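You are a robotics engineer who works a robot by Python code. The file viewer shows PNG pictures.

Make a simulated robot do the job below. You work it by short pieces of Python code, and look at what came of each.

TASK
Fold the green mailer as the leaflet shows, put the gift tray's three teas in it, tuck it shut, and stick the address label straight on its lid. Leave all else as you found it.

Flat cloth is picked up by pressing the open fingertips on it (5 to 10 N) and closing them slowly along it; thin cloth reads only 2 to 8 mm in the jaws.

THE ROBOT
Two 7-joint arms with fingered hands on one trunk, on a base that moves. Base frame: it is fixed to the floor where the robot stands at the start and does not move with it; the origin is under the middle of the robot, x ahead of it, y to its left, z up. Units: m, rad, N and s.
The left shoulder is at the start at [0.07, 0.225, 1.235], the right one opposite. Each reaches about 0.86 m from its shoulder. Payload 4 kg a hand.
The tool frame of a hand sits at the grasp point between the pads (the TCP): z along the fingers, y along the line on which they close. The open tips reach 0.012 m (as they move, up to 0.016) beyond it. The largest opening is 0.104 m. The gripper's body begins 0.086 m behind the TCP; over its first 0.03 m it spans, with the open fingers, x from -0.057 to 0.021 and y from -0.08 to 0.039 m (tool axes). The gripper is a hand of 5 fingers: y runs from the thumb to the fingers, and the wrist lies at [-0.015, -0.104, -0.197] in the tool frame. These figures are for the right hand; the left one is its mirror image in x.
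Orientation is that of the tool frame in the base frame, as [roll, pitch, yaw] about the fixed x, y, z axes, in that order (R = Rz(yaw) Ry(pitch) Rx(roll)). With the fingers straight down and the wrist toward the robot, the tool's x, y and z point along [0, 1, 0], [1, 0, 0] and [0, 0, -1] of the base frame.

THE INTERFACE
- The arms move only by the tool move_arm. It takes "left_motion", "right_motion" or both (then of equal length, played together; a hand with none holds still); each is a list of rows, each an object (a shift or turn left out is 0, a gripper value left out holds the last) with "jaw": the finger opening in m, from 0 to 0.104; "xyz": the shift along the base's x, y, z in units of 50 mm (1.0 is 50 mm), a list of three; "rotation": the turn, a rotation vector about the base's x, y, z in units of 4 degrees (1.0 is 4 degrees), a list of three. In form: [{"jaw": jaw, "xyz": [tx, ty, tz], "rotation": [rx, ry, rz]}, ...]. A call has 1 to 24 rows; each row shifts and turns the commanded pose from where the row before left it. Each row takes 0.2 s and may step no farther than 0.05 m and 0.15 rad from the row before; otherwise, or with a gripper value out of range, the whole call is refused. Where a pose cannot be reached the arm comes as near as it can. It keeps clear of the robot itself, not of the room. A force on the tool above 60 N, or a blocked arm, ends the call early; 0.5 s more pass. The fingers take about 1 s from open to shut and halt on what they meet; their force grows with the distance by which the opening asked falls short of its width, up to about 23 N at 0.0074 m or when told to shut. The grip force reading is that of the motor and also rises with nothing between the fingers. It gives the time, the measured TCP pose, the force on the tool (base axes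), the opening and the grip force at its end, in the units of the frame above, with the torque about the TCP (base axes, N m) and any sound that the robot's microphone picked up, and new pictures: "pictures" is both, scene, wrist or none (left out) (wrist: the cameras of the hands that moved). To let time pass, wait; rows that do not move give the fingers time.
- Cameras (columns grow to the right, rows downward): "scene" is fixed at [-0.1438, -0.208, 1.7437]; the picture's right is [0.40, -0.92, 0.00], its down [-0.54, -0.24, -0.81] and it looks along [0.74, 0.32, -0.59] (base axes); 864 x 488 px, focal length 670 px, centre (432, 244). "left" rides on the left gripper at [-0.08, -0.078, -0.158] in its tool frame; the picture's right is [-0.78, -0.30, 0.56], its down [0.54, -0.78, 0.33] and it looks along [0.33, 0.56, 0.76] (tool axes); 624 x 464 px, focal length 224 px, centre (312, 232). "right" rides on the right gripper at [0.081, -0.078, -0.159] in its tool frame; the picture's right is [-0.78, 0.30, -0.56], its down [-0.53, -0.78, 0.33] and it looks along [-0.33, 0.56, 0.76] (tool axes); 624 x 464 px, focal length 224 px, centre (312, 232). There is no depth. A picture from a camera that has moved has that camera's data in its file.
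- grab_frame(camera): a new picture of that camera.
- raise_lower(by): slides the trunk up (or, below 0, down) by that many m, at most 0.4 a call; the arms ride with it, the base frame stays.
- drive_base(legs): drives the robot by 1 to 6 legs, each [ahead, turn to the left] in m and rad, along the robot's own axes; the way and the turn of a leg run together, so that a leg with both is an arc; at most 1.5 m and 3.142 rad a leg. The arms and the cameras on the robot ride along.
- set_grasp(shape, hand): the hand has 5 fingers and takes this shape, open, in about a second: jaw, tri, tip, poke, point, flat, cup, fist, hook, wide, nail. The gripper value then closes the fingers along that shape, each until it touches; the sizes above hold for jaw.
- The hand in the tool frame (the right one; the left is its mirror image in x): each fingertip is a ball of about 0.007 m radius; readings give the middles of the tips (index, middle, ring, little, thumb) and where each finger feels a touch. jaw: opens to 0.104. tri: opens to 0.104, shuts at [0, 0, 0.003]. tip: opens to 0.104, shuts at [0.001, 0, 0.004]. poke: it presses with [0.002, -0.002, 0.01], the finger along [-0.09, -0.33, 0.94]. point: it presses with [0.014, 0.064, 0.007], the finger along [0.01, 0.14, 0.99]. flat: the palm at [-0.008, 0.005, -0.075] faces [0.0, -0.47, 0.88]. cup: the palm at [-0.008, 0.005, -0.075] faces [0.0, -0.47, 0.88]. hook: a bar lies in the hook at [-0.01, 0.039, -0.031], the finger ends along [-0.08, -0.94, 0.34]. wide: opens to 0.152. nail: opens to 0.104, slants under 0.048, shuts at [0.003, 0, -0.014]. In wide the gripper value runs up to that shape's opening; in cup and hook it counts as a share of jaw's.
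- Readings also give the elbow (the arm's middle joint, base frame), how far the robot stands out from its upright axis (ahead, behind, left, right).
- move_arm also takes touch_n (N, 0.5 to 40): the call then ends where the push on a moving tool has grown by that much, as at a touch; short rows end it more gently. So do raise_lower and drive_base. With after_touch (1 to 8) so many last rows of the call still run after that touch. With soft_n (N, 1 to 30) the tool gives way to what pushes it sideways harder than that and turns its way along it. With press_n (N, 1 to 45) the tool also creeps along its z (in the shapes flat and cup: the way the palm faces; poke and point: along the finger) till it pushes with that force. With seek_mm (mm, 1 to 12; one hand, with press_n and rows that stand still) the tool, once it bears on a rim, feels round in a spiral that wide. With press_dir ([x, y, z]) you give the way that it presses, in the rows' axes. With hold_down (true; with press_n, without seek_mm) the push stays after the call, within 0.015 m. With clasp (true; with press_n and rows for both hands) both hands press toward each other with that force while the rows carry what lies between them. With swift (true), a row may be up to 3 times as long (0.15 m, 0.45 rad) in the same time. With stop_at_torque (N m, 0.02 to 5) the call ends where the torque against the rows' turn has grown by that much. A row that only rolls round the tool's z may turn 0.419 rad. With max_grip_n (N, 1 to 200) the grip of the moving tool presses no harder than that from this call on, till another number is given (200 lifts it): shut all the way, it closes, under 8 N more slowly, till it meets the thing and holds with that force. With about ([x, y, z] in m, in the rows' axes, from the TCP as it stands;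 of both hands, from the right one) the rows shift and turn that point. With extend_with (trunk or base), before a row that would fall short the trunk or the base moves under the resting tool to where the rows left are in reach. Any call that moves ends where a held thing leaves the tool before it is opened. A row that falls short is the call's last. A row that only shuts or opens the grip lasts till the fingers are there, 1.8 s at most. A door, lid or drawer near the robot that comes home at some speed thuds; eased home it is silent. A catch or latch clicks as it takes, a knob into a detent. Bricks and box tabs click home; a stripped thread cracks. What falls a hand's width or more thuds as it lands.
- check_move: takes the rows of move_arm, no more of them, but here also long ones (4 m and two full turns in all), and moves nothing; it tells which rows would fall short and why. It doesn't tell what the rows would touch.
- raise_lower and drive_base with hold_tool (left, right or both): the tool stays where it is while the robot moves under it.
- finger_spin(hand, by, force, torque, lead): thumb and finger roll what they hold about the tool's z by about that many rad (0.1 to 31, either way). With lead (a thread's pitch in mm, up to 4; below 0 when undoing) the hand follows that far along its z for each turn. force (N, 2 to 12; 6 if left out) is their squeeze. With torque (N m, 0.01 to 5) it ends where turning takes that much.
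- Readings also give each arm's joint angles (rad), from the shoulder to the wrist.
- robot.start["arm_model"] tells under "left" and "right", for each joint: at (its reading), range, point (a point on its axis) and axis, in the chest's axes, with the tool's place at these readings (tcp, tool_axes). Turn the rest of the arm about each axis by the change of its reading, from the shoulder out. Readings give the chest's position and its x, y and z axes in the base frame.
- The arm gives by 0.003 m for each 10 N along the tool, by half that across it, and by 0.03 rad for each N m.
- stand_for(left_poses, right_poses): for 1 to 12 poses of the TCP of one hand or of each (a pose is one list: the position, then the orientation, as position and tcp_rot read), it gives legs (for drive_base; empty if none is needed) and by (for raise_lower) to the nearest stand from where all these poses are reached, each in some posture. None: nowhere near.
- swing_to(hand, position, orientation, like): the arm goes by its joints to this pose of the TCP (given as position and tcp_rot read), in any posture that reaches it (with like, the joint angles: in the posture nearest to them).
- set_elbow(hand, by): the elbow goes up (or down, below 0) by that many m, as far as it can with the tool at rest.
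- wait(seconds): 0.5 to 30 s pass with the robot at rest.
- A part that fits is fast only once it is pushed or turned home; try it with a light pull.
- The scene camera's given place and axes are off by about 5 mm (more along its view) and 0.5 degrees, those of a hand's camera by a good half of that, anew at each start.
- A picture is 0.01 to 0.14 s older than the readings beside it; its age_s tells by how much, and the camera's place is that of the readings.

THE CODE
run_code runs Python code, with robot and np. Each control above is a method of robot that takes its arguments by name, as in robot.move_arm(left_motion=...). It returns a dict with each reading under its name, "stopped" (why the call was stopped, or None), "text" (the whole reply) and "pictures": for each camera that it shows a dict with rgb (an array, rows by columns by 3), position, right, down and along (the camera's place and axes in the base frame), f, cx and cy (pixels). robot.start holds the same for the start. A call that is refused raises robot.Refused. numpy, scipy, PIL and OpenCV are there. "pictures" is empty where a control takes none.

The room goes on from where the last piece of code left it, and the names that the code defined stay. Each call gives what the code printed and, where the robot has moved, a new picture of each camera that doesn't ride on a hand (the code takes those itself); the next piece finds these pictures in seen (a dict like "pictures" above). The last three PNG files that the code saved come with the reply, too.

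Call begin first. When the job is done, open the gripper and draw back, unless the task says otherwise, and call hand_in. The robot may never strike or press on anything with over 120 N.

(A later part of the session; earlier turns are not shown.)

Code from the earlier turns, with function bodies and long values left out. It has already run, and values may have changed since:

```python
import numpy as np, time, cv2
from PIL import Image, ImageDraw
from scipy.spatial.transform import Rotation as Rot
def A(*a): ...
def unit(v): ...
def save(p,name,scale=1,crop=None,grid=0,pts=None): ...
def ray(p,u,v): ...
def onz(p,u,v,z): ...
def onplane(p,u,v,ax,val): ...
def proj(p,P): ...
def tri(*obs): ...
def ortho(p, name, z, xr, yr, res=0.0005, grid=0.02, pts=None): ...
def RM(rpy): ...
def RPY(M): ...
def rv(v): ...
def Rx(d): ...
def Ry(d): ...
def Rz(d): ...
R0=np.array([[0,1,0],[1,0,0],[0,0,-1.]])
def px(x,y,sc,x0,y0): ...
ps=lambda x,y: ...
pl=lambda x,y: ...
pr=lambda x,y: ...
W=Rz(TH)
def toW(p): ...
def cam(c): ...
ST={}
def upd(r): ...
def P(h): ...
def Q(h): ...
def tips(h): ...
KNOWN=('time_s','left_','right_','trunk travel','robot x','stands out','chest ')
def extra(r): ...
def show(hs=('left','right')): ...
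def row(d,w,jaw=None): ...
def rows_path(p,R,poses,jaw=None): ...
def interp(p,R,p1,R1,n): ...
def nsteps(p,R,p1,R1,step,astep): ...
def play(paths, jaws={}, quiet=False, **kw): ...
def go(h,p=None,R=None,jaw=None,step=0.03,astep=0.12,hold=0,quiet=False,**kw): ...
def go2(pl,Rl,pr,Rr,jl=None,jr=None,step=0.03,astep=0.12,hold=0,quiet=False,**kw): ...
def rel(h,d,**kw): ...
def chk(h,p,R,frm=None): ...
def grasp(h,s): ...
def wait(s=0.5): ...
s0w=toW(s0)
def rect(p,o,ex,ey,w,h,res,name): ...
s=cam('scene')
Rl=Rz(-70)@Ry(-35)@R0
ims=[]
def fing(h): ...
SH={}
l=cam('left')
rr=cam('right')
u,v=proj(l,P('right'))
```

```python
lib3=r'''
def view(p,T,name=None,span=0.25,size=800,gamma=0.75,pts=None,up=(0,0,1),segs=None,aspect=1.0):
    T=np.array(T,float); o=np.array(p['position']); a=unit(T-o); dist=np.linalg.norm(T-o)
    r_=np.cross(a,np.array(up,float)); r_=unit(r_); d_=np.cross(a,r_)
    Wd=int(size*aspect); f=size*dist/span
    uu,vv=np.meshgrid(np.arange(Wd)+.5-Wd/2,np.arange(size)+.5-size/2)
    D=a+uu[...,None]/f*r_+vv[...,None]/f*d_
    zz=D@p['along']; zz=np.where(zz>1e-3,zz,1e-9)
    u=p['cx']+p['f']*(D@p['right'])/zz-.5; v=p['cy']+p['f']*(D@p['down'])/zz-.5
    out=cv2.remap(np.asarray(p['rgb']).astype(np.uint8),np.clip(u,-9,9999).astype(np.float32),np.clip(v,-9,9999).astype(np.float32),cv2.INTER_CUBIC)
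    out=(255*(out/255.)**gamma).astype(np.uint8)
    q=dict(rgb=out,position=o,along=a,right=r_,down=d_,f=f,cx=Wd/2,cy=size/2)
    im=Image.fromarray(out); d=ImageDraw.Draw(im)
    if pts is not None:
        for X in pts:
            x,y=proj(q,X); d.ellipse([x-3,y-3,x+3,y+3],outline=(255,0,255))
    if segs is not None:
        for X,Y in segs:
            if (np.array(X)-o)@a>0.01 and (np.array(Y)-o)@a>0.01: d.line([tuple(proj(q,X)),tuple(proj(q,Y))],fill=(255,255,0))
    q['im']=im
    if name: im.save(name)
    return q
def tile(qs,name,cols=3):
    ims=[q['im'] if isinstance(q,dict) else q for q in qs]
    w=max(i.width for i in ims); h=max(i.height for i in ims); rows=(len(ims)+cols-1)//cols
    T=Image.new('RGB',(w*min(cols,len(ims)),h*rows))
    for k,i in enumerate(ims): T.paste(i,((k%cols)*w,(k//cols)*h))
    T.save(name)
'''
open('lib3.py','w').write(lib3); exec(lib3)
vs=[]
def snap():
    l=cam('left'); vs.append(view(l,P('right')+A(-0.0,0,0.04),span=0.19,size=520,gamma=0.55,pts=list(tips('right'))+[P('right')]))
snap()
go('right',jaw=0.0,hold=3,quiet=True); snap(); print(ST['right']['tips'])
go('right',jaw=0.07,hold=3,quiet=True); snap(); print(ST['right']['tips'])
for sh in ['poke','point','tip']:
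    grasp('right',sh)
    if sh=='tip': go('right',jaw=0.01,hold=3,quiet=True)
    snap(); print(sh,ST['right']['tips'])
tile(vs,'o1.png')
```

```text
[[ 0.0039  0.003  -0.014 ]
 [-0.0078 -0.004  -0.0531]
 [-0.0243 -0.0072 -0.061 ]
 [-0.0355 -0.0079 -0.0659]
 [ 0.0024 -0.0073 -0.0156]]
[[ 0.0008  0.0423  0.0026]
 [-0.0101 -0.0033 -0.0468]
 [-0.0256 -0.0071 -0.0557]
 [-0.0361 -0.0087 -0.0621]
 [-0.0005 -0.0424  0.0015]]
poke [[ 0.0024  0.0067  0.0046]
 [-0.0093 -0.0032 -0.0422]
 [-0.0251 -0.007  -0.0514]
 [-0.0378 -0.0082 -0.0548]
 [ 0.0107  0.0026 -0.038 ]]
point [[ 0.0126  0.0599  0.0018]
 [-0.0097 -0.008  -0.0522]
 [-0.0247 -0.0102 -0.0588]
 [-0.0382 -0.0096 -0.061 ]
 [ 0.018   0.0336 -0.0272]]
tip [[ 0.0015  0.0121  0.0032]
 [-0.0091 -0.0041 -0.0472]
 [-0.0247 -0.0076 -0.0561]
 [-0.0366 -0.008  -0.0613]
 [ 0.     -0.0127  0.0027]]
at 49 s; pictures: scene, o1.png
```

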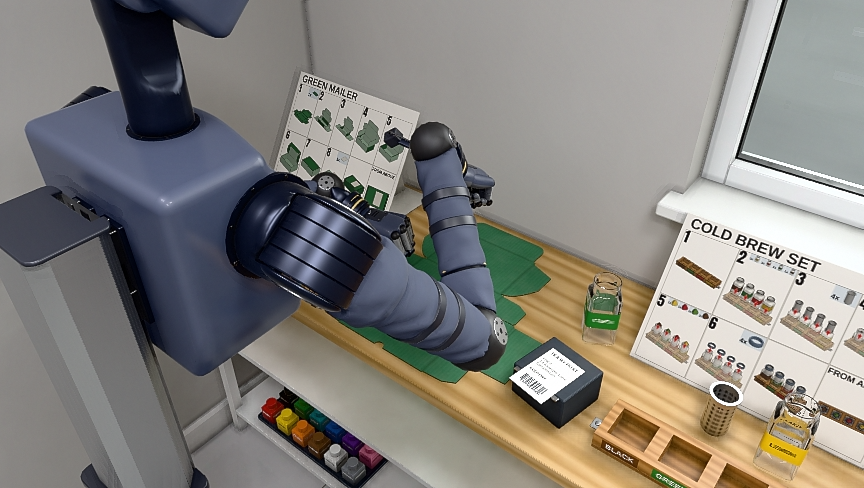

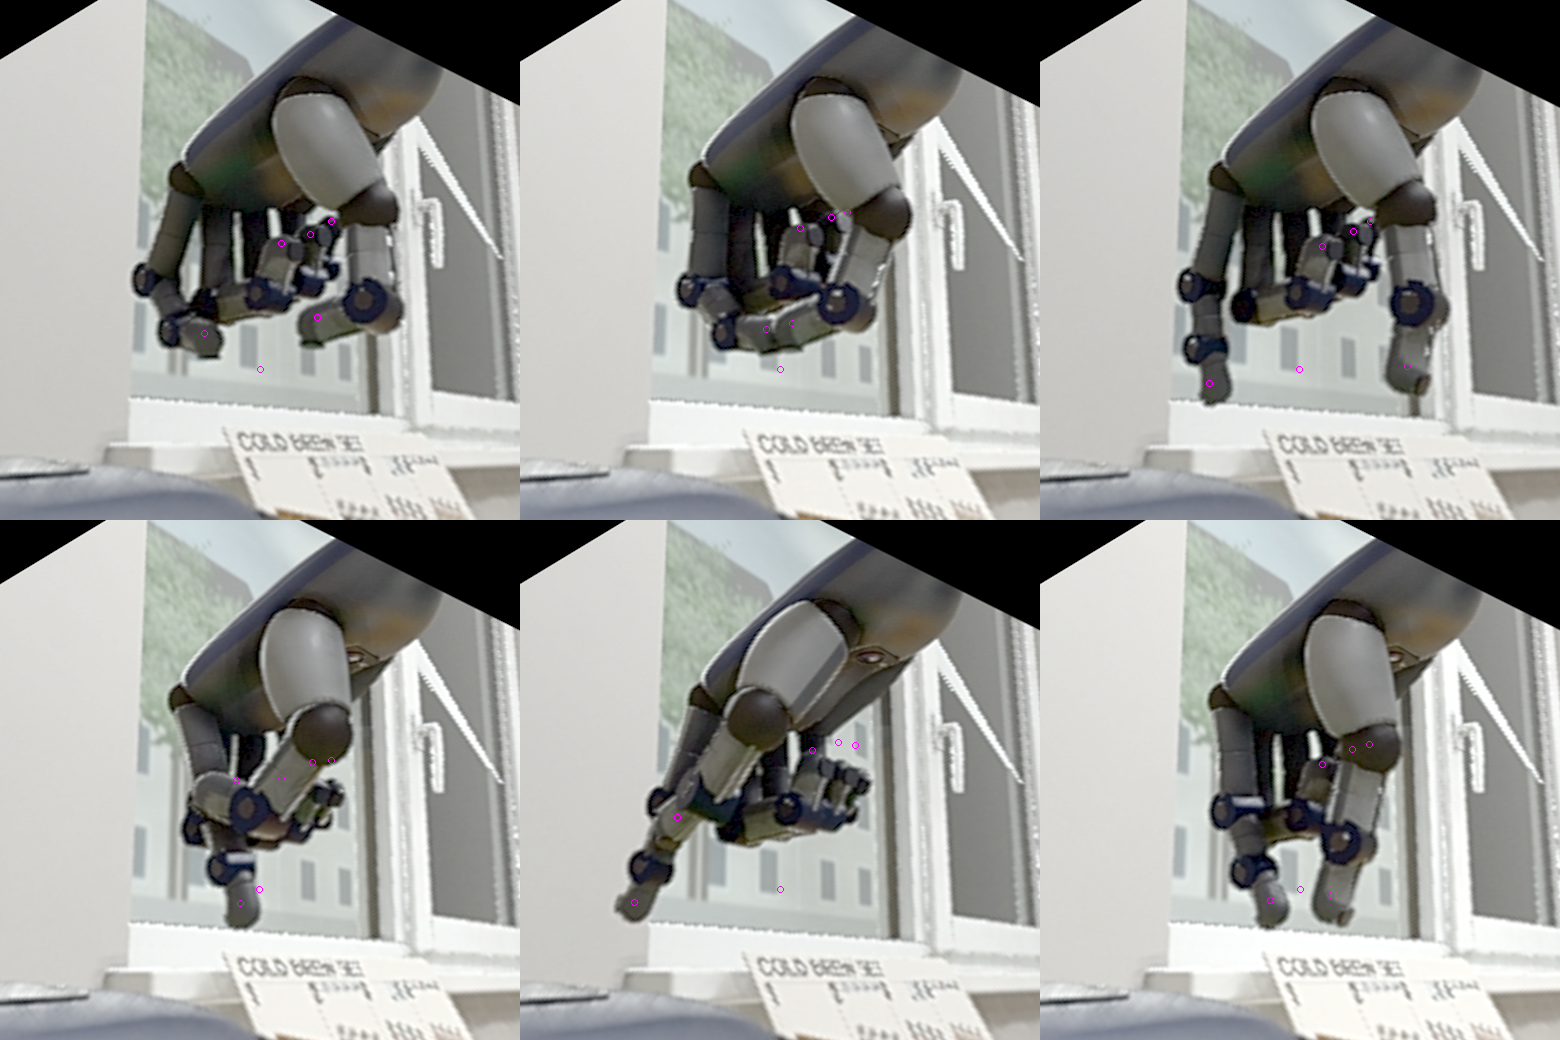

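```python
lib4=r'''
CMD={}
def sync(h=None):
    for k in ([h] if h else ['left','right']): CMD[k]=(P(k),Q(k))
def C(h): return CMD[h][0].copy()
def CR(h): return CMD[h][1].copy()
def play(paths,jaws={},quiet=False,**kw):
    rows={h:rows_path(C(h),CR(h),paths[h]) for h in paths}
    for h in paths:
        j=jaws.get(h)
        if j is not None:
            for i,o in enumerate(rows[h]): o['jaw']=float(j[i] if hasattr(j,'__len__') else j)
    n=len(next(iter(rows.values())))
    if 'press_dir' in kw: kw['press_dir']=[float(x) for x in W@np.array(kw['press_dir'],float)]
    for i in range(0,n,24):
        r=upd(robot.move_arm(**{h+'_motion':rows[h][i:i+24] for h in rows},**kw))
        if r['stopped']: break
    for h in paths:
        if r['stopped'] or 'press_n' in kw or 'soft_n' in kw: sync(h)
        else:
            CMD[h]=(np.array(paths[h][-1][0],float),paths[h][-1][1])
            e=np.linalg.norm(P(h)-C(h))
            if e>0.005: print('  !! off by',P(h)-C(h),np.degrees(Rot.from_matrix(Q(h)@CR(h).T).magnitude()))
    if not quiet or r['stopped']: show(tuple(paths))
    return r
def go(h,p=None,R=None,jaw=None,step=0.03,astep=0.12,hold=0,quiet=False,**kw):
    p=C(h) if p is None else np.array(p,float); R=CR(h) if R is None else R
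    n=nsteps(C(h),CR(h),p,R,step,astep)
    return play({h:interp(C(h),CR(h),p,R,n)+[(p,R)]*hold},{h:jaw},quiet=quiet,**kw)
def via(h,wps,jaw=None,step=0.03,astep=0.12,hold=0,quiet=False,**kw):
    p,R=CMD[h]; path=[]
    for p1,R1 in wps:
        p1=np.array(p1,float); R1=R if R1 is None else R1
        path+=interp(p,R,p1,R1,nsteps(p,R,p1,R1,step,astep)); p,R=p1,R1
    return play({h:path+[path[-1]]*hold},{h:jaw},quiet=quiet,**kw)
def go2(pl,Rl,pr,Rr,jl=None,jr=None,step=0.03,astep=0.12,hold=0,quiet=False,**kw):
    T={'left':(pl,Rl),'right':(pr,Rr)}
    T={h:(C(h) if T[h][0] is None else np.array(T[h][0],float),CR(h) if T[h][1] is None else T[h][1]) for h in T}
    n=max(nsteps(C(h),CR(h),*T[h],step,astep) for h in T)
    return play({h:interp(C(h),CR(h),*T[h],n)+[T[h]]*hold for h in T},{'left':jl,'right':jr},quiet=quiet,**kw)
def rel(h,d,**kw): return go(h,C(h)+np.array(d,float),**kw)
def chk(h,p,R=None):
    poses=[(np.array(p,float),R)] if not isinstance(p,list) else p
    r=robot.check_move(**{h+'_motion':rows_path(C(h),CR(h),poses)})
    return r['text'].split('\n'+h+' fingertips')[0]
def extra(r):
    out=[]
    for l in r['text'].split('\n'):
        if 'joints allow' in l: continue
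        if (not l.startswith(KNOWN)) or 'touch' in l or 'feel' in l: out.append(l)
    return ' | '.join(out)
def trunk(by,**kw):
    r=upd(robot.raise_lower(by=by,**kw)); sync(); return r
'''
open('lib4.py','w').write(lib4); exec(lib4)
sync()
go('left',A(0.72,0.62,0.95),R0)
grasp('right','poke')
go('right',A(0.63,0.22,0.90),R0)
go('right',A(0.63,0.22,0.805),R0)
print(ST['r']['text'])
r=rel('right',(0,0,-0.03),step=0.002,touch_n=2)
print(r['text']); wait(0.5); show('right'); print(tips('right')[0])
```

```text
L p [0.721  0.6197 0.9506] rv [ 0.2 -0.1 -0.2] F [1.  0.7 0.3] gap 0.0963 g 0.0
R p [0.6313 0.217  0.8986] rv [-0.  -0.  -0.3] F [-0.9  0.3  0.1] gap 0.0003 g 0.1
R p [0.6299 0.22   0.8054] rv [ 0.   0.1 -0.3] F [-0.3  0.2 -0.4] gap 0.0003 g 0.0
time_s: 58.6
left_position: [0.8534, 0.4193, 0.9505]
left_tcp_rot: [3.14, -0.004, 1.315]
left_contact_force: [-0.5, -0.8, 0.2]
left_moment: [0.05, -0.01, -0.02]
left_finger_gap: 0.0963
left_grasp_force: 0.1
left_shape: fist
left_fingertips: [[-0.0046, -0.0058, -0.0586], [0.0089, -0.0067, -0.056], [0.0252, -0.0101, -0.0626], [0.037, -0.0102, -0.0674], [-0.0201, 0.0184, -0.0202]]
left_joint angles: [0.169, 0.309, -0.298, 2.059, 0.12, -1.511, 0.4]
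left_elbow: [0.5423, 0.6366, 1.0051]
right_position: [0.6649, 0.0553, 0.8054]
right_tcp_rot: [-3.14, 0.0, 1.313]
right_contact_force: [-0.2, 0.3, -0.4]
right_moment: [-0.03, -0.01, 0.0]
right_finger_gap: 0.0003
right_grasp_force: 0.0
right_shape: poke
right_fingertips: [[0.0039, -0.0007, 0.0029], [-0.0088, -0.0042, -0.0469], [-0.0254, -0.0073, -0.0545], [-0.037, -0.0083, -0.0606], [0.0054, -0.0034, -0.0412]]
right_joint angles: [-0.105, 0.641, -0.567, 1.957, 0.003, -1.012, 0.827]
right_elbow: [0.2759, -0.0527, 1.0458]
right joints allow a turn about the tool's z of: [1.745, -4.189]
trunk travel left (down, up): [-0.809, 0.131]
robot x, y, heading: [0.3237, 0.3633, -0.25]
stands out: [0.54, 0.27, 0.387, 0.493]
chest position: [0.3243, 0.3648, 1.314]
chest axes: [[0.9672, -0.2541, -0.0001], [0.2541, 0.9672, 0.0001], [0.0, -0.0001, 1.0]]
R p [0.6305 0.2189 0.7912] rv [-0.  -0.  -0.3] F [-0.7  0.3  1.5] gap 0.0003 g 0.0
    stopped in row 9 (right hand): the force on the tool changed by as much as was asked; the commanded pose now lies on the row's line, as far along as the tool got right_touch: [[0.0045, 0.0035, 0.011], -, -, -, -] | stopped in row 9 (right hand): the force on the tool changed by as much as was asked; the commanded pose now lies on the row's line, as far along as the tool got
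time_s: 60.9
left_position: [0.8533, 0.4195, 0.9505]
left_tcp_rot: [3.14, -0.004, 1.315]
left_contact_force: [-1.4, 0.2, -0.7]
left_moment: [0.0, -0.02, 0.01]
left_finger_gap: 0.0963
left_grasp_force: 0.1
left_shape: fist
left_fingertips: [[-0.0046, -0.0058, -0.0586], [0.0089, -0.0067, -0.056], [0.0252, -0.0101, -0.0626], [0.037, -0.0102, -0.0674], [-0.0201, 0.0184, -0.0202]]
left_joint angles: [0.169, 0.309, -0.298, 2.059, 0.12, -1.511, 0.4]
left_elbow: [0.5423, 0.6366, 1.0051]
right_position: [0.6652, 0.0541, 0.7912]
right_tcp_rot: [-3.142, 0.0, 1.313]
right_contact_force: [-0.6, 0.5, 1.5]
right_moment: [-0.01, 0.0, 0.01]
right_finger_gap: 0.0003
right_grasp_force: 0.0
right_shape: poke
right_fingertips: [[0.0018, 0.0001, 0.0027], [-0.0088, -0.0042, -0.0469], [-0.0254, -0.0073, -0.0545], [-0.037, -0.0083, -0.0606], [0.0054, -0.0034, -0.0412]]
right_touch: [[0.0045, 0.0035, 0.011], -, -, -, -]
right_joint angles: [-0.106, 0.625, -0.572, 1.913, -0.014, -0.976, 0.827]
right_elbow: [0.2753, -0.0459, 1.0395]
right joints allow a turn about the tool's z of: [1.745, -4.189]
trunk travel left (down, up): [-0.81, 0.13]
robot x, y, heading: [0.3237, 0.3633, -0.25]
stands out: [0.54, 0.27, 0.387, 0.488]
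chest position: [0.3252, 0.3642, 1.3152]
chest axes: [[0.9672, -0.2541, 0.0001], [0.2541, 0.9672, 0.0], [0.0, 0.0, 1.0]]
stopped in row 9 (right hand): the force on the tool changed by as much as was asked; the commanded pose now lies on the row's line, as far along as the tool got
R p [0.6294 0.2196 0.7913] rv [-0.  -0.  -0.3] F [-0.2  0.1  1.8] gap 0.0003 g 0.1
    None right_touch: [[0.0046, 0.0045, 0.0111], -, -, -, -]
[0.6302 0.2214 0.7884]
at 61 s; pictures: scene
```

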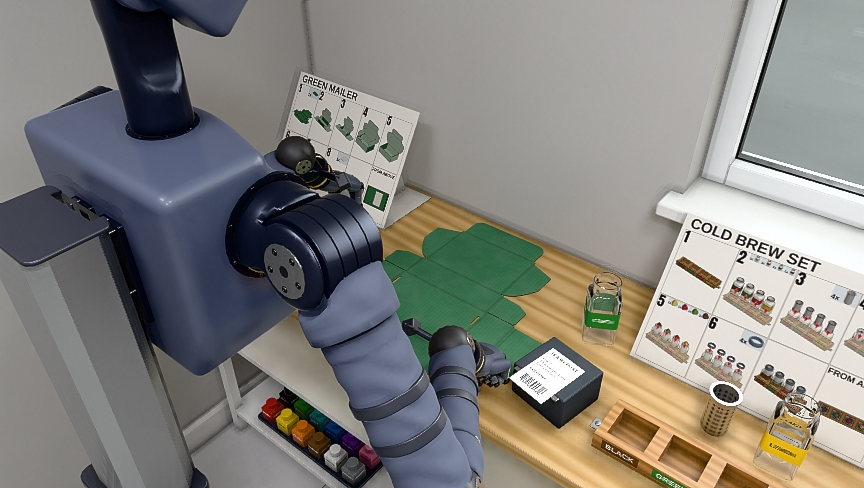

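```python
rel('right',(0,0,0.05),quiet=True)
CAL={'left':[],'right':[]}
def grabcal(h):
    wait(0.5); p=cam(h); p['tcp']=P(h); p['R']=Q(h); CAL[h].append(p)
go('left',A(0.70,0.72,0.98),R0,quiet=True)
for p,R in [((0.72,0.32,0.92),R0),((0.74,0.40,0.86),Rz(30)@R0),((0.80,0.36,0.90),Rz(50)@Ry(10)@R0),((0.72,0.38,0.88),Rz(-25)@R0),((0.84,0.38,0.88),Ry(15)@R0),((0.68,0.36,1.0),Ry(10)@R0)]:
    go('right',A(*p),R); grabcal('right')
go('right',A(0.66,0.20,1.0),R0,quiet=True)
for p,R in [((0.72,0.58,0.92),R0),((0.74,0.50,0.86),Rz(-30)@R0),((0.80,0.54,0.90),Rz(-50)@Ry(10)@R0),((0.72,0.52,0.88),Rz(25)@R0),((0.84,0.52,0.88),Ry(15)@R0),((0.68,0.54,1.0),Ry(10)@R0)]:
    go('left',A(*p),R); grabcal('left')
for h in CAL:
    tile([Image.fromarray(ortho(p,None,0.7815,(0.58,1.12),(0.16,0.74),res=0.001)) for p in CAL[h]],h+'.png')
```

```text
R p [0.7184 0.3205 0.9196] rv [-0.1  0.1 -0.3] F [-0.   0.1  0.1] gap 0.0003 g 0.0
R p [0.7415 0.403  0.8587] rv [ 0.1 -0.1 30.1] F [-0.  -0.7 -0.6] gap 0.0003 g 0.0
R p [0.7994 0.3609 0.8985] rv [-4.3  9.5 49.9] F [-0.1  0.3  0.3] gap 0.0003 g 0.0
R p [0.7196 0.3819 0.8796] rv [  0.4  -0.2 -25.4] F [-0.6 -0.2  0.1] gap 0.0003 g 0.0
R p [0.8406 0.3814 0.8803] rv [ 0.1 14.9 -0.2] F [ 0.5  0.1 -0.1] gap 0.0003 g 0.2
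R p [0.6801 0.3605 0.9988] rv [ 0.2  9.5 -0. ] F [-0.7  0.6  0.4] gap 0.0003 g 0.0
L p [0.7207 0.5793 0.9201] rv [ 0.3 -0.1 -0.2] F [-0.5  0.4 -0.3] gap 0.0963 g 0.1
L p [0.7406 0.5003 0.8598] rv [  0.4  -0.3 -30.1] F [0.3 0.3 0.3] gap 0.0963 g 0.0
L p [0.8024 0.5398 0.9   ] rv [  4.5   9.1 -50.4] F [ 0.1 -0.4 -0.3] gap 0.0963 g 0.1
L p [0.7215 0.5205 0.8803] rv [ 0.1 -0.3 25.1] F [-0.6  0.4 -0.4] gap 0.0963 g 0.0
L p [0.8397 0.5207 0.8816] rv [ 0.1 14.8 -0.2] F [-0.9 -0.4 -0.1] gap 0.0963 g 0.1
L p [0.6805 0.5401 1.0014] rv [ 0.3 10.1 -0.1] F [-1.3 -0.5  0.4] gap 0.0963 g 0.1
at 92 s; pictures: scene, left.png, right.png
```

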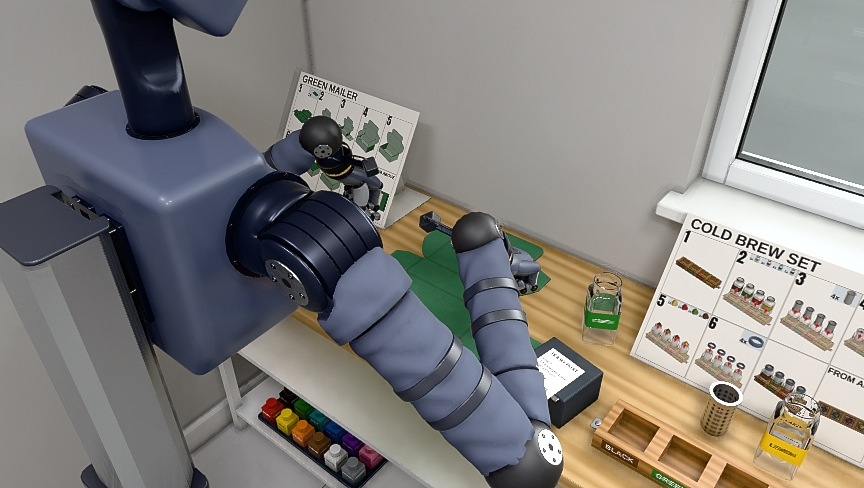

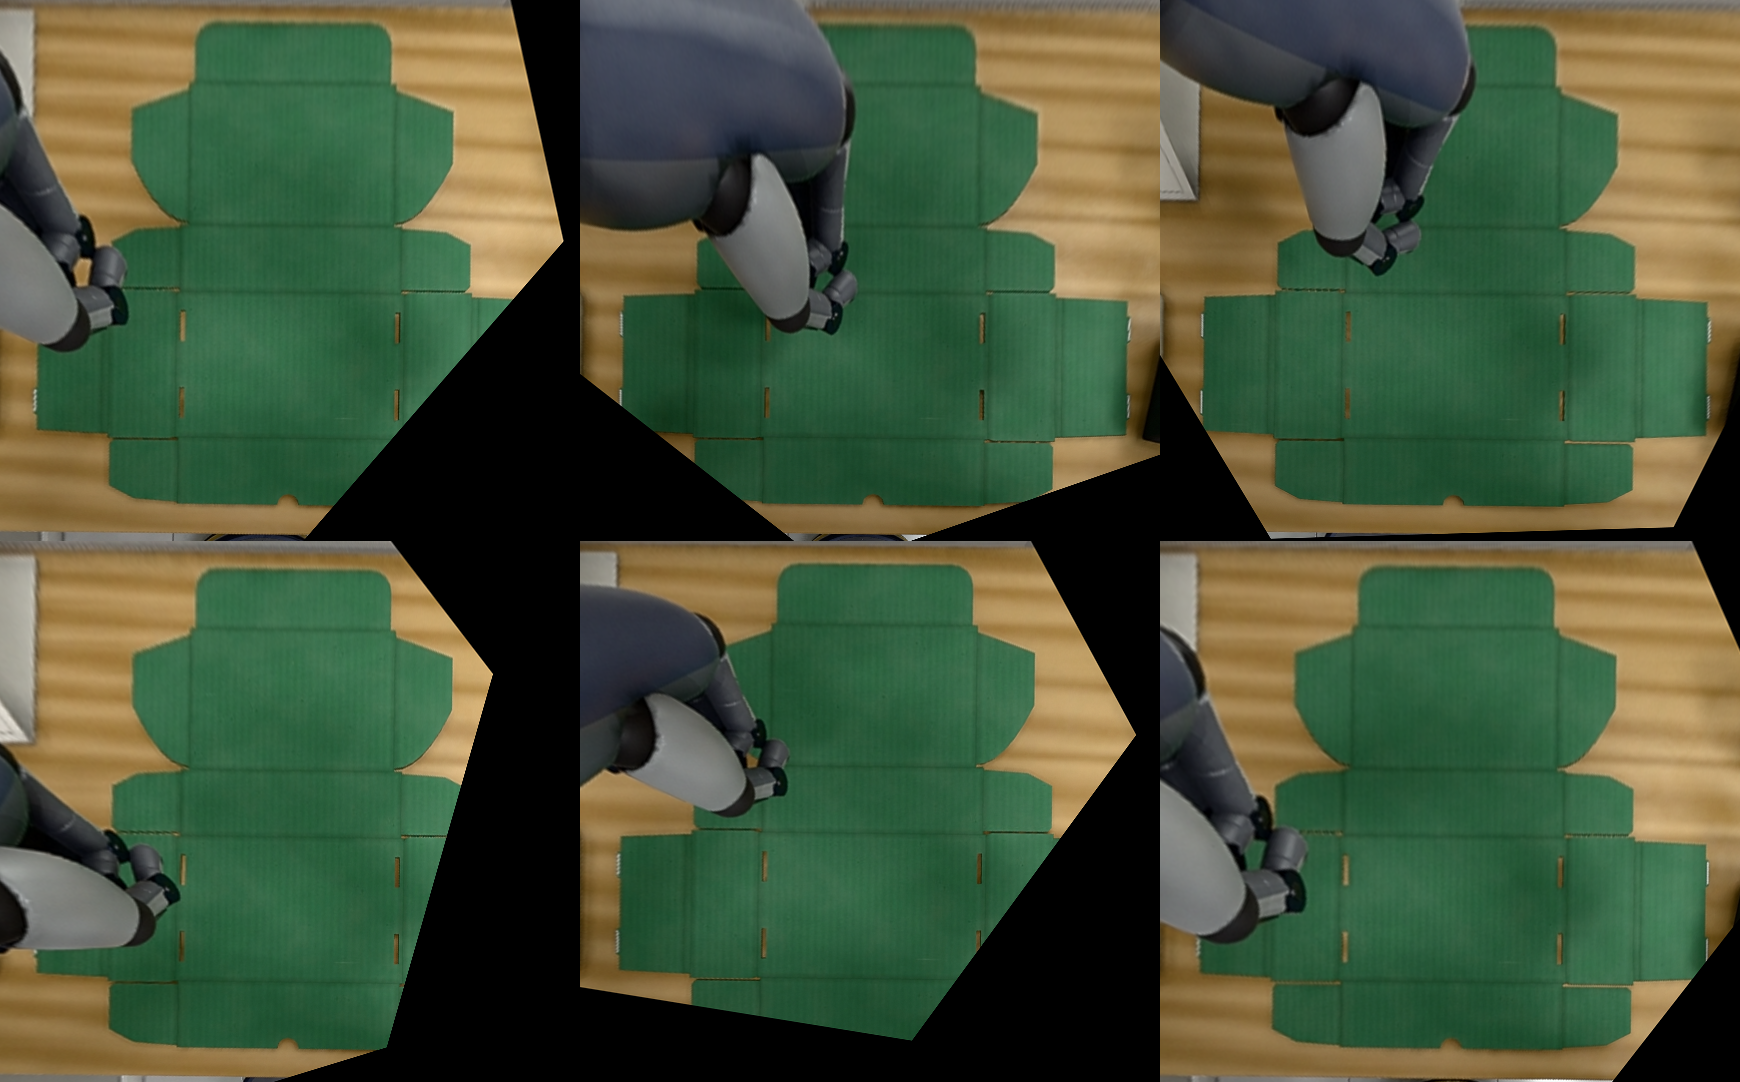

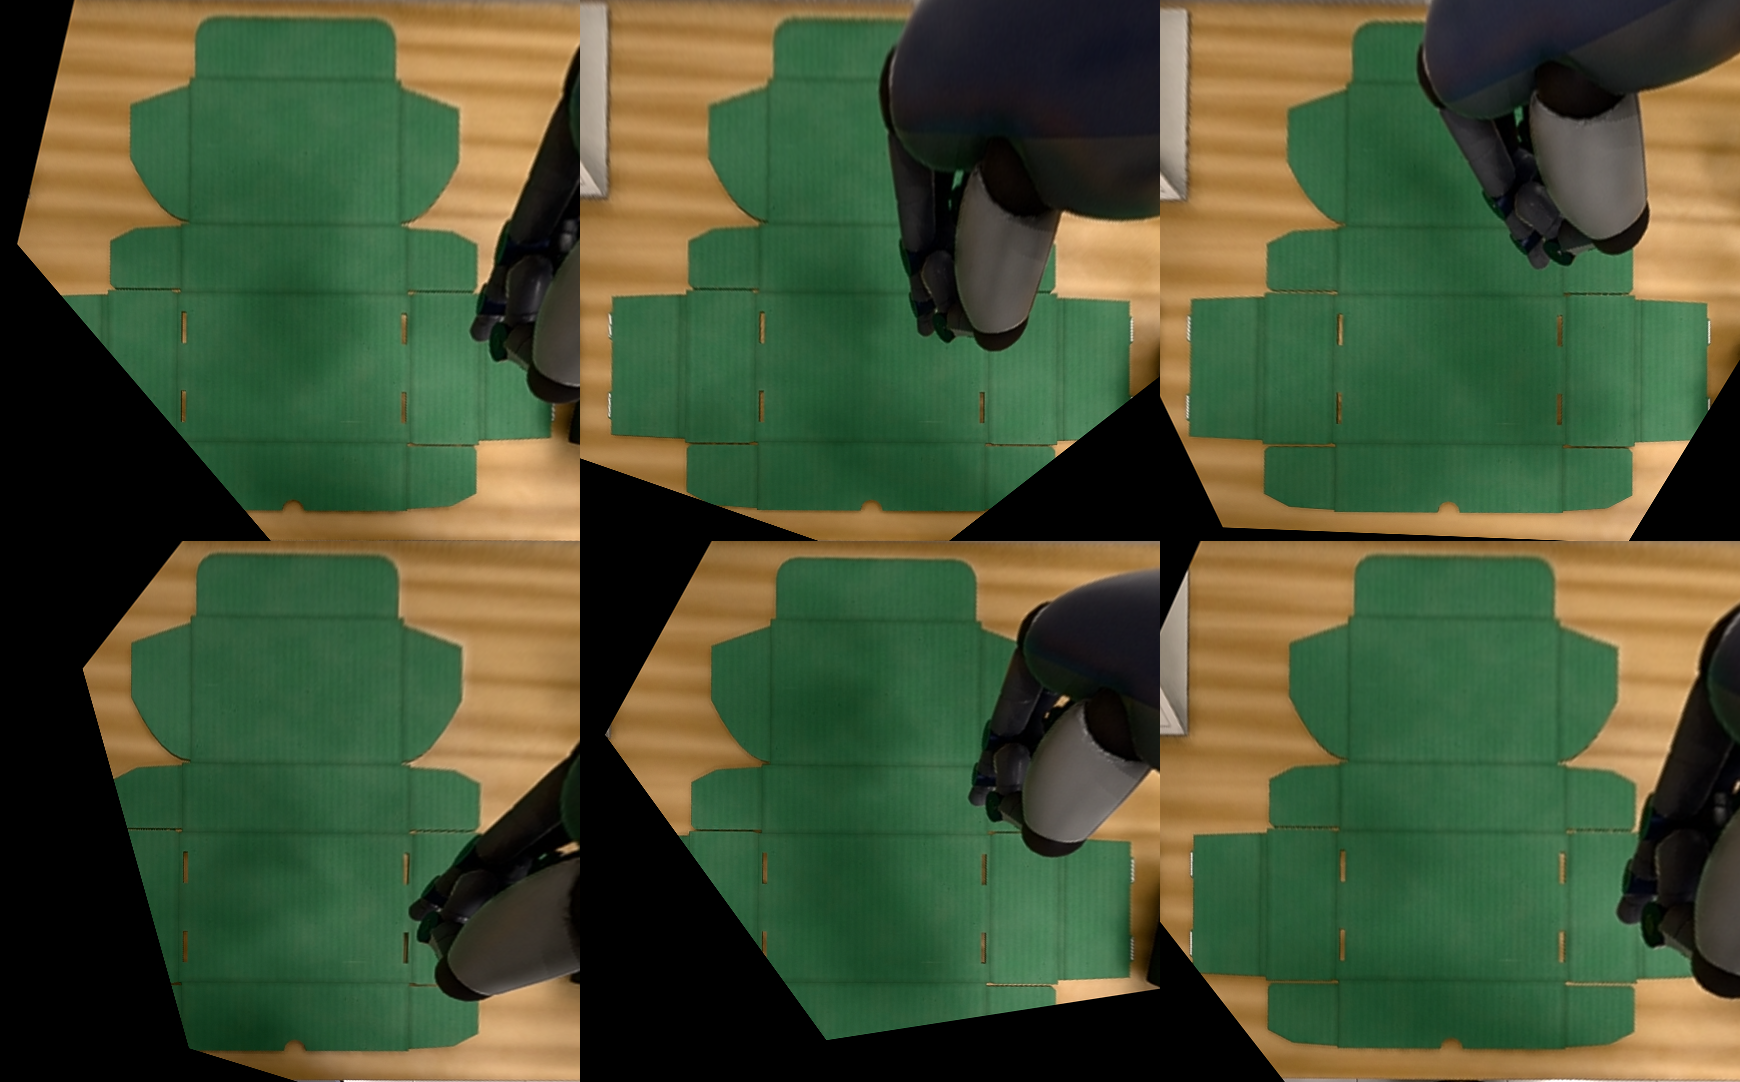

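```python
from scipy.optimize import least_squares
XR=(0.58,1.12);YR=(0.16,0.74);RES=0.0005
def gimg(p):
    o=ortho(p,None,0.7815,XR,YR,res=RES,grid=0).astype(np.float32)+1
    g=(o[...,1]-o[...,0])/(o.sum(-1)); return cv2.GaussianBlur(g,(0,0),1.5)
ref=gimg(CAL['left'][5]); ref2=gimg(CAL['left'][2])
# feature spots in 1mm px of those ortho pictures
f5=[(1346-1160,869-541),(1346-1160,947-541),(1561-1160,871-541),(1561-1160,949-541),(1451-1160,1042-541),(1295-1160,654-541),(1616-1160,654-541),(1362-1160,572-541),(1548-1160,572-541),(1274-1160,1028-541),(1630-1160,1033-541),(1632-1160,790-541),(1706-1160,845-541),(1560-1160,767-541),(1350-1160,767-541),(1354-1160,630-541),(1557-1160,630-541)]
f2=[(1205-1160,297),(1203-1160,431),(1706-1160,436),(1279-1160,245)]
feats=[(ref,f) for f in f5]+[(ref2,f) for f in f2]
views=[('left',p) for p in CAL['left']]+[('right',p) for p in CAL['right']]+[('scene',s0w),('scene',s)]
obs=[];X0=[]
G=[gimg(p) for _,p in views]
for k,(rf,(a,b)) in enumerate(feats):
    a*=2;b*=2;hw=36 if k<4 else 26
    t=rf[b-hw:b+hw+1,a-hw:a+hw+1]; X0.append([XR[1]-b*RES,YR[1]-a*RES])
    for i,g in enumerate(G):
        gp=cv2.copyMakeBorder(g,80,80,80,80,cv2.BORDER_CONSTANT,0); S_=26
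        w=gp[b+80-hw-S_:b+80+hw+S_+1,a+80-hw-S_:a+80+hw+S_+1]
        m=cv2.matchTemplate(w,t,cv2.TM_CCOEFF_NORMED); _,mx,_,(x,y)=cv2.minMaxLoc(m)
        if mx>(0.9 if k<4 else 0.965) and 0<x<2*S_ and 0<y<2*S_:
            dx=.5*(m[y,x-1]-m[y,x+1])/(m[y,x-1]-2*m[y,x]+m[y,x+1]); dy=.5*(m[y-1,x]-m[y+1,x])/(m[y-1,x]-2*m[y,x]+m[y+1,x])
            Pw=A(XR[1]-(b+y+dy-S_)*RES,YR[1]-(a+x+dx-S_)*RES,0.7815)
            obs.append((i,k,proj(views[i][1],Pw)))
print(len(obs),[sum(o[0]==i for o in obs) for i in range(len(views))])
def corr(p,c):
    B=np.stack([p['right'],p['down'],p['along']],1); B2=B@rv(c[3:6])
    q=dict(p); q['position']=p['position']+B@c[:3]; q['right'],q['down'],q['along']=B2.T; q['f']=p['f']*(1+c[6]); return q
names=['left','right','scene']
def resid(x,free_f):
    cs={n:x[7*i:7*i+7] for i,n in enumerate(names)}; X=x[21:].reshape(-1,3)
    vs=[corr(p,cs[n]) for n,p in views]
    r=[(proj(vs[i],X[k])-uv)/0.4 for i,k,uv in obs]
    pri=[cs[n]/A(.003,.003,.004,.006,.006,.006,free_f)/(1.7 if n=='scene' else 1) for n in names]
    return np.concatenate(r+pri+[(X[:,2]-0.7815)/0.001])
for ff in (0.01,1e-5):
    x0=np.concatenate([np.zeros(21),np.c_[np.array(X0),np.full(len(X0),.7815)].ravel()])
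    sol=least_squares(resid,x0,args=(ff,),loss='soft_l1',x_scale=0.003)
    r_=sol.fun[:2*len(obs)]*0.4
    print(ff,'rms',np.sqrt((r_**2).mean()),np.sqrt(((resid(x0,ff)[:2*len(obs)]*.4)**2).mean())); print(sol.x[:21].reshape(3,7))
print(sol.x[21:].reshape(-1,3))
```

```text
195 [14, 14, 17, 13, 11, 18, 17, 11, 13, 13, 12, 18, 15, 9]
0.01 rms 0.4873819864825054 2.5004386241652816
[[ 0.0026  0.0022 -0.0105  0.0026 -0.0033 -0.0008  0.0057]
 [-0.0022  0.0021  0.0003 -0.008   0.0051  0.0009 -0.0063]
 [ 0.0013 -0.0049  0.0007 -0.0001 -0.0003  0.0034 -0.0031]]
1e-05 rms 0.5025480941828487 2.5004386241652816
[[ 0.0025  0.0017 -0.0091  0.0001 -0.0032 -0.0021  0.    ]
 [-0.0022  0.0026 -0.0011 -0.0053  0.0051 -0.0006 -0.    ]
 [ 0.003  -0.005  -0.0037 -0.0002 -0.0016  0.0023 -0.    ]]
[[0.7904 0.5538 0.7813]
 [0.7107 0.5538 0.7815]
 [0.7882 0.3348 0.7815]
 [0.7087 0.3343 0.7814]
 [0.6137 0.4464 0.7827]
 [1.01   0.607  0.7811]
 [1.0097 0.2791 0.7813]
 [1.0937 0.5383 0.7809]
 [1.0932 0.3486 0.7814]
 [0.6278 0.6262 0.7843]
 [0.623  0.2645 0.7818]
 [0.8711 0.2624 0.7815]
 [0.8147 0.1875 0.7819]
 [0.8947 0.335  0.7805]
 [0.8944 0.5513 0.7809]
 [1.035  0.5469 0.7806]
 [1.0348 0.339  0.7807]
 [0.8196 0.7009 0.7817]
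 [0.682  0.7023 0.7815]
 [0.6782 0.1884 0.7818]
 [0.8732 0.6255 0.7811]]
at 92 s; pictures: none, as the robot has not moved
```

```python
CC={n:sol.x[7*i:7*i+7].copy() for i,n in enumerate(names)}
def cam(c):
    p=corr(toW(robot.grab_frame(camera=c)['pictures'][c]),CC[c]); return p
s0c=corr(s0w,CC['scene'])
ortho(corr(CAL['right'][2],CC['right']),'o1.png',0.7815,(0.60,0.92),(0.42,0.72),res=0.0003,grid=0.01)
ortho(corr(CAL['left'][2],CC['left']),'o2.png',0.7815,(0.60,0.92),(0.17,0.47),res=0.0003,grid=0.01)
ortho(corr(CAL['left'][4],CC['left']),'o3.png',0.7815,(0.86,1.12),(0.26,0.63),res=0.0003,grid=0.01)
```

```text
at 92 s; pictures: o1.png, o2.png, o3.png
```

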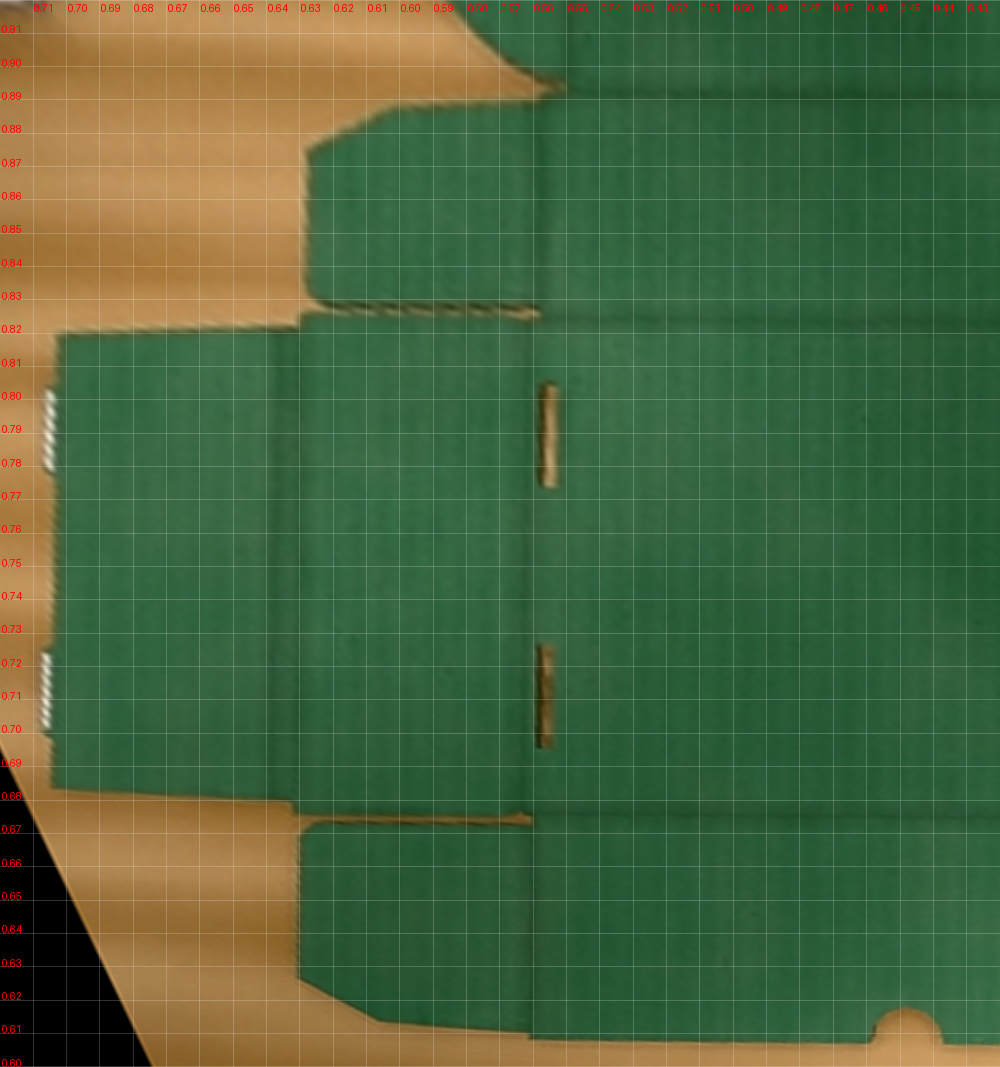

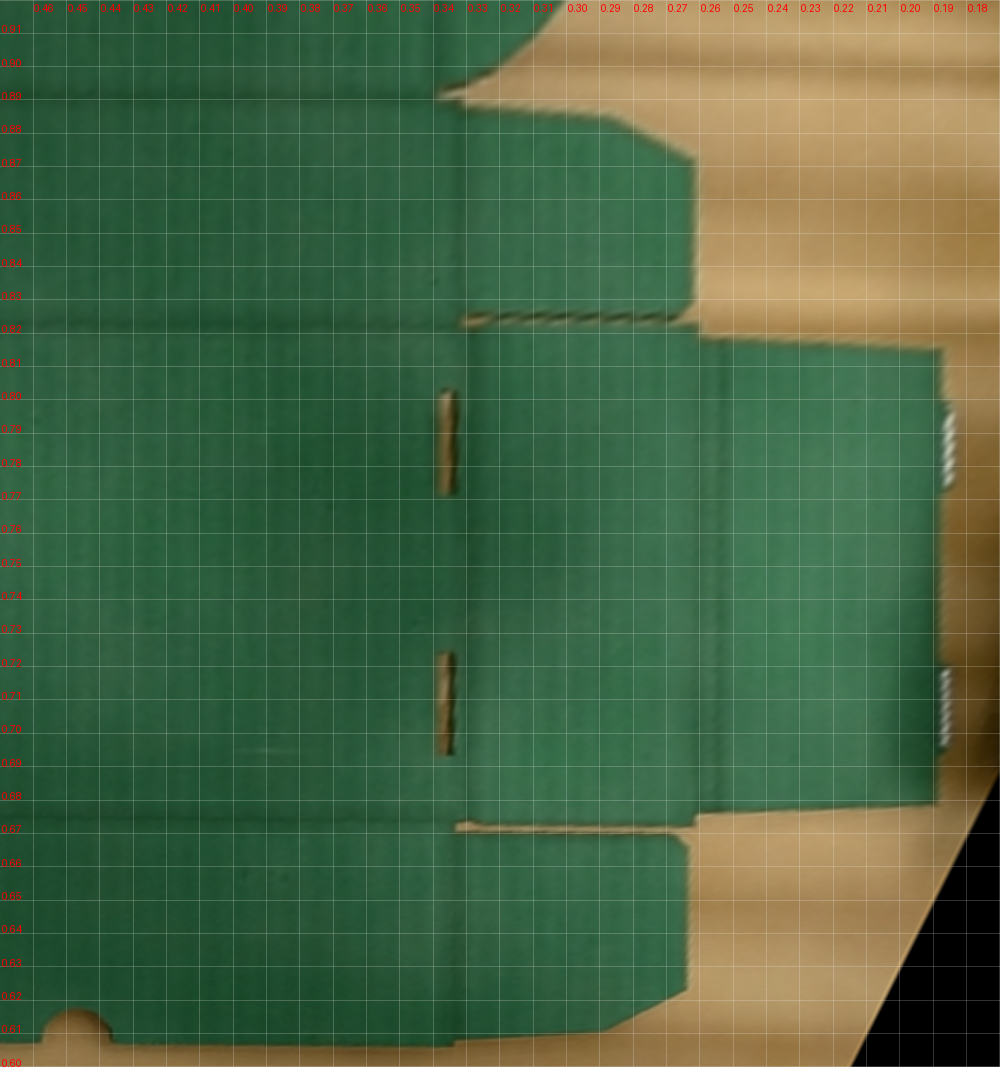

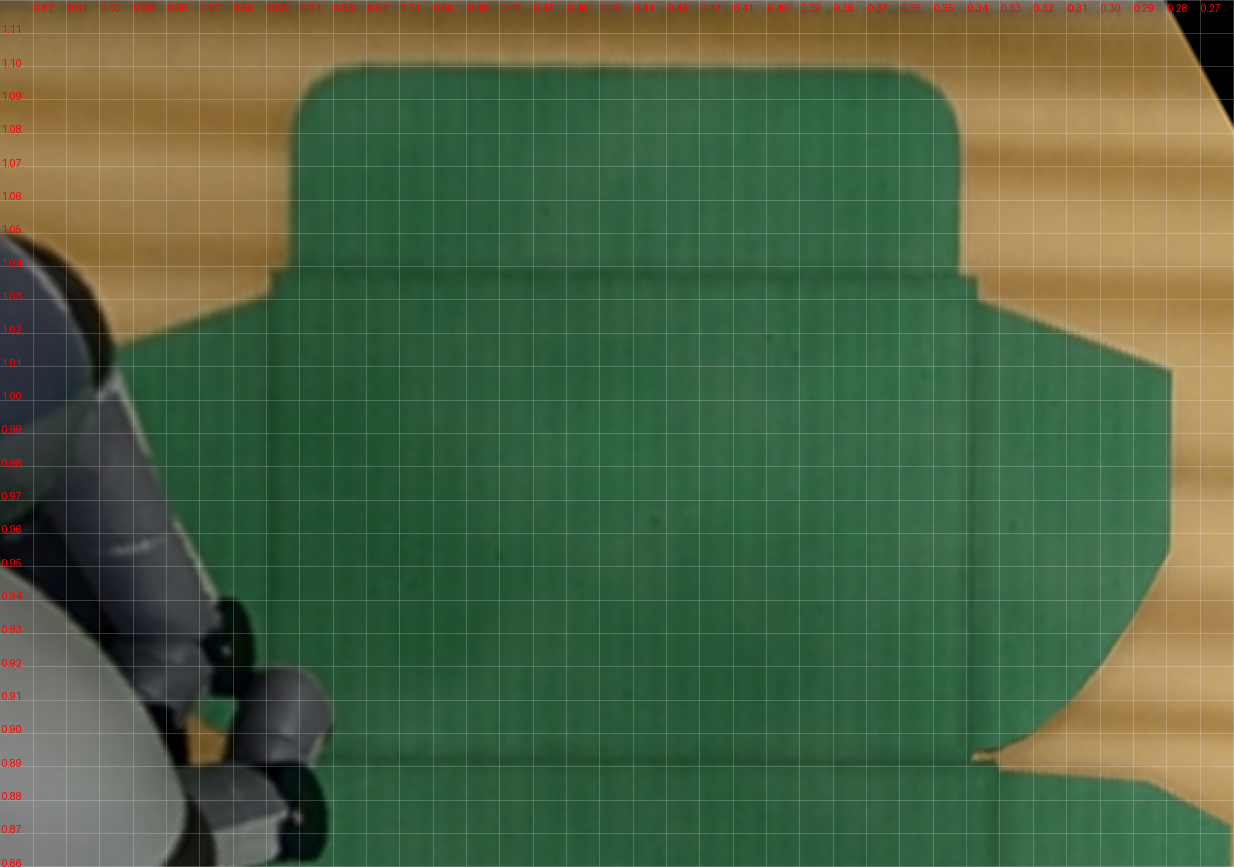

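```python
lib5=r'''
ZT=0.780
BX=dict(x=0.749,y=0.4455,yaw=-0.57,z=0.781,roll=0,pitch=0,front=0,back=0,lid=0,tuck=0,wl=0,wr=0,efl=0,efr=0,ebl=0,ebr=0,sl=0,sr=0,il=0,ir=0)
def T4(R=np.eye(3),t=(0,0,0)):
    M=np.eye(4); M[:3,:3]=R; M[:3,3]=t; return M
def frames(b):
    # each panel: local x outward from its hinge, local z = inner face normal
    F={}; B=T4(Rz(b['yaw'])@Ry(b['pitch'])@Rx(b['roll']),(b['x'],b['y'],b['z'])); F['base']=B
    def ch(Pn,t,yaw,ang): return Pn@T4(Rz(yaw),t)@T4(Ry(-ang))
    F['front']=ch(B,(-0.0745,0,0),180,b['front']); F['back']=ch(B,(0.0745,0,0),0,b['back'])
    F['lid']=ch(F['back'],(0.068,0,0),0,b['lid']); F['tuck']=ch(F['lid'],(0.146,0,0),0,b['tuck'])
    F['wl']=ch(F['lid'],(0,0.1055,0),90,b['wl']); F['wr']=ch(F['lid'],(0,-0.1055,0),-90,b['wr'])
    F['ebl']=ch(F['back'],(0,0.1135,0),90,b['ebl']); F['ebr']=ch(F['back'],(0,-0.1135,0),-90,b['ebr'])
    F['efr']=ch(F['front'],(0,0.114,0),90,b['efr']); F['efl']=ch(F['front'],(0,-0.114,0),-90,b['efl'])
    for s,sg in (('l',1),('r',-1)):
        F['s'+s]=ch(B,(0,sg*0.1165,0),sg*90,b['s'+s]); F['m'+s]=ch(F['s'+s],(0.069,0,0),0,b['i'+s]/2); F['i'+s]=ch(F['m'+s],(0.0065,0,0),0,b['i'+s]/2)
    return F
def rectp(l,w,w2=None): w2=w if w2 is None else w2; return [(0,-w),(l,-w2),(l,w2),(0,w)]
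_ear=[(0,0.002),(0.066,0.002),(0.0695,0.006),(0.0695,0.0495),(0.045,0.0625),(0,0.0655)]
_wing=[(0,0.002),(0.012,0.006),(0.028,0.018),(0.045,0.041),(0.059,0.064),(0.059,0.118),(0,0.139)]
neg=lambda L:[(a,-b) for a,b in L]
POLY=dict(base=[(-.0745,-.1165),(.0745,-.1165),(.0745,.1165),(-.0745,.1165)],front=rectp(.0675,.114),back=rectp(.068,.1135),lid=rectp(.146,.1055),
 tuck=[(0,-.1005),(.045,-.1005),(.057,-.096),(.0625,-.084),(.0625,.084),(.057,.096),(.045,.1005),(0,.1005)],wl=neg(_wing),wr=_wing,ebl=neg(_ear),ebr=_ear,efr=neg(_ear),efl=_ear,
 sl=rectp(.069,.075),sr=rectp(.069,.075),ml=rectp(.0065,.071),mr=rectp(.0065,.071),il=rectp(.066,.071,.068),ir=rectp(.066,.071,.068))
def pp(name,a,b=0,c=0,bx=None):
    return (frames(bx or BX)[name]@A(a,b,c,1))[:3]
def segs(bx=None,only=None):
    F=frames(bx or BX); out=[]
    for n,L in POLY.items():
        if only and n not in only: continue
        V=[(F[n]@A(a,b,0,1))[:3] for a,b in L]
        out+=[(V[i],V[(i+1)%len(V)]) for i in range(len(V))]
    return out
def over(p,name=None,scale=2,bx=None,only=None,crop=None,gamma=0.8,pts=None):
    im=Image.fromarray((255*(np.asarray(p['rgb'])/255.)**gamma).astype(np.uint8)); x0=y0=0
    if crop: im=im.crop(crop); x0,y0=crop[:2]
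    im=im.resize((int(im.width*scale),int(im.height*scale)),Image.BICUBIC); d=ImageDraw.Draw(im)
    for X,Y in segs(bx,only):
        if min((X-p['position'])@p['along'],(Y-p['position'])@p['along'])>0.01:
            d.line([tuple((proj(p,X)-A(x0,y0))*scale),tuple((proj(p,Y)-A(x0,y0))*scale)],fill=(255,255,0))
    if pts is not None:
        for X in pts:
            x,y=(proj(p,X)-A(x0,y0))*scale; d.ellipse([x-3,y-3,x+3,y+3],outline=(255,0,255))
    if name: im.save(name)
    return im
def touches(h):
    t=ST['r'].get(h+'_touch'); 
    return t
def hold(h,N=8):
    return go(h,hold=5,press_n=N,hold_down=True,press_dir=(0,0,-1))
'''
open('lib5.py','w').write(lib5); exec(lib5)
grasp('left','poke'); grasp('right','nail')
RL=Rz(-55)@R0
go('left',A(0.78,0.52,0.85),RL,quiet=True)
go('left',A(0.78,0.52,0.797),RL,quiet=True)
rel('left',(0,0,-0.01),step=0.002,touch_n=2)
hold('left',8)
RR=Ry(-3)@R0
go('right',A(0.621,0.37,0.86),RR,jaw=0.044,quiet=True)
go('right',A(0.621,0.37,0.785),RR,hold=2)
print(ST['right']['tips'])
rel('right',(0,0,-0.02),step=0.002,touch_n=2)
wait(0.5); show(); print(tips('right'))
l=cam('left'); rr=cam('right')
tile([view(l,A(0.62,0.37,0.79),span=0.12,size=700,segs=segs(only=['front'])),view(rr,A(0.62,0.37,0.78),span=0.12,size=700,segs=segs(only=['front']))],'o1.png')
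```

```text
L p [0.7811 0.5198 0.7935] rv [  0.7  -0.2 -55.2] F [-0.5  0.3 -0.3] gap 0.0 g 0.0
    stopped in row 3 (left hand): the force on the tool changed by as much as was asked; the commanded pose now lies on the row's line, as far along as the tool got left_touch: [[-0.0053, 0.0043, 0.0114], -, -, -, -] | stopped in row 3 (left hand): the force on the tool changed by as much as was asked; the commanded pose now lies on the row's line, as far along as the tool got
L p [0.7819 0.5199 0.7937] rv [  0.5  -0.7 -55.2] F [-1.1 -0.6  7.8] gap 0.0 g 0.0
    None left_touch: [[-0.0054, 0.0024, 0.0106], -, -, -, -]
R p [0.6196 0.3713 0.7844] rv [ 0.4 -3.2 -0.2] F [-0.5  0.6 -0.1] gap 0.0436 g 0.1
    None left_touch: [[-0.0054, 0.0046, 0.0112], -, -, -, -]
[[ 0.0008  0.0291 -0.0133]
 [-0.0088 -0.0042 -0.0469]
 [-0.0255 -0.007  -0.0561]
 [-0.0369 -0.0095 -0.0618]
 [ 0.0013 -0.0296 -0.0153]]
R p [0.6216 0.3729 0.7747] rv [ 0.2 -3.2 -0.1] F [-0.4 -0.4 -0.4] gap 0.0443 g 0.1
    stopped in row 7 (right hand): the force on the tool changed by as much as was asked; the commanded pose now lies on the row's line, as far along as the tool got left_touch: [[-0.0055, 0.0049, 0.0109], -, -, -, -] | right_touch: [[0.0049, 0.026, -0.0059], -, -, -, -] | stopped in row 7 (right hand): the force on the tool changed by as much as was asked; the commanded pose now lies on the row's line, as far along as the tool got
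L p [0.7816 0.5212 0.7941] rv [  0.4  -0.5 -55.2] F [-3.   1.8  7.3] gap 0.0 g 0.1
R p [0.6217 0.3731 0.7748] rv [ 0.2 -3.2 -0.1] F [-0.6 -0.4  0.2] gap 0.0443 g 0.1
    None left_touch: [[-0.0056, 0.0044, 0.0111], -, -, -, -]
[[0.6503 0.3733 0.7899]
 [0.6149 0.3642 0.8214]
 [0.6115 0.3474 0.8303]
 [0.6087 0.336  0.8358]
 [0.5913 0.3744 0.7884]]
at 107 s; pictures: scene, o1.png
```

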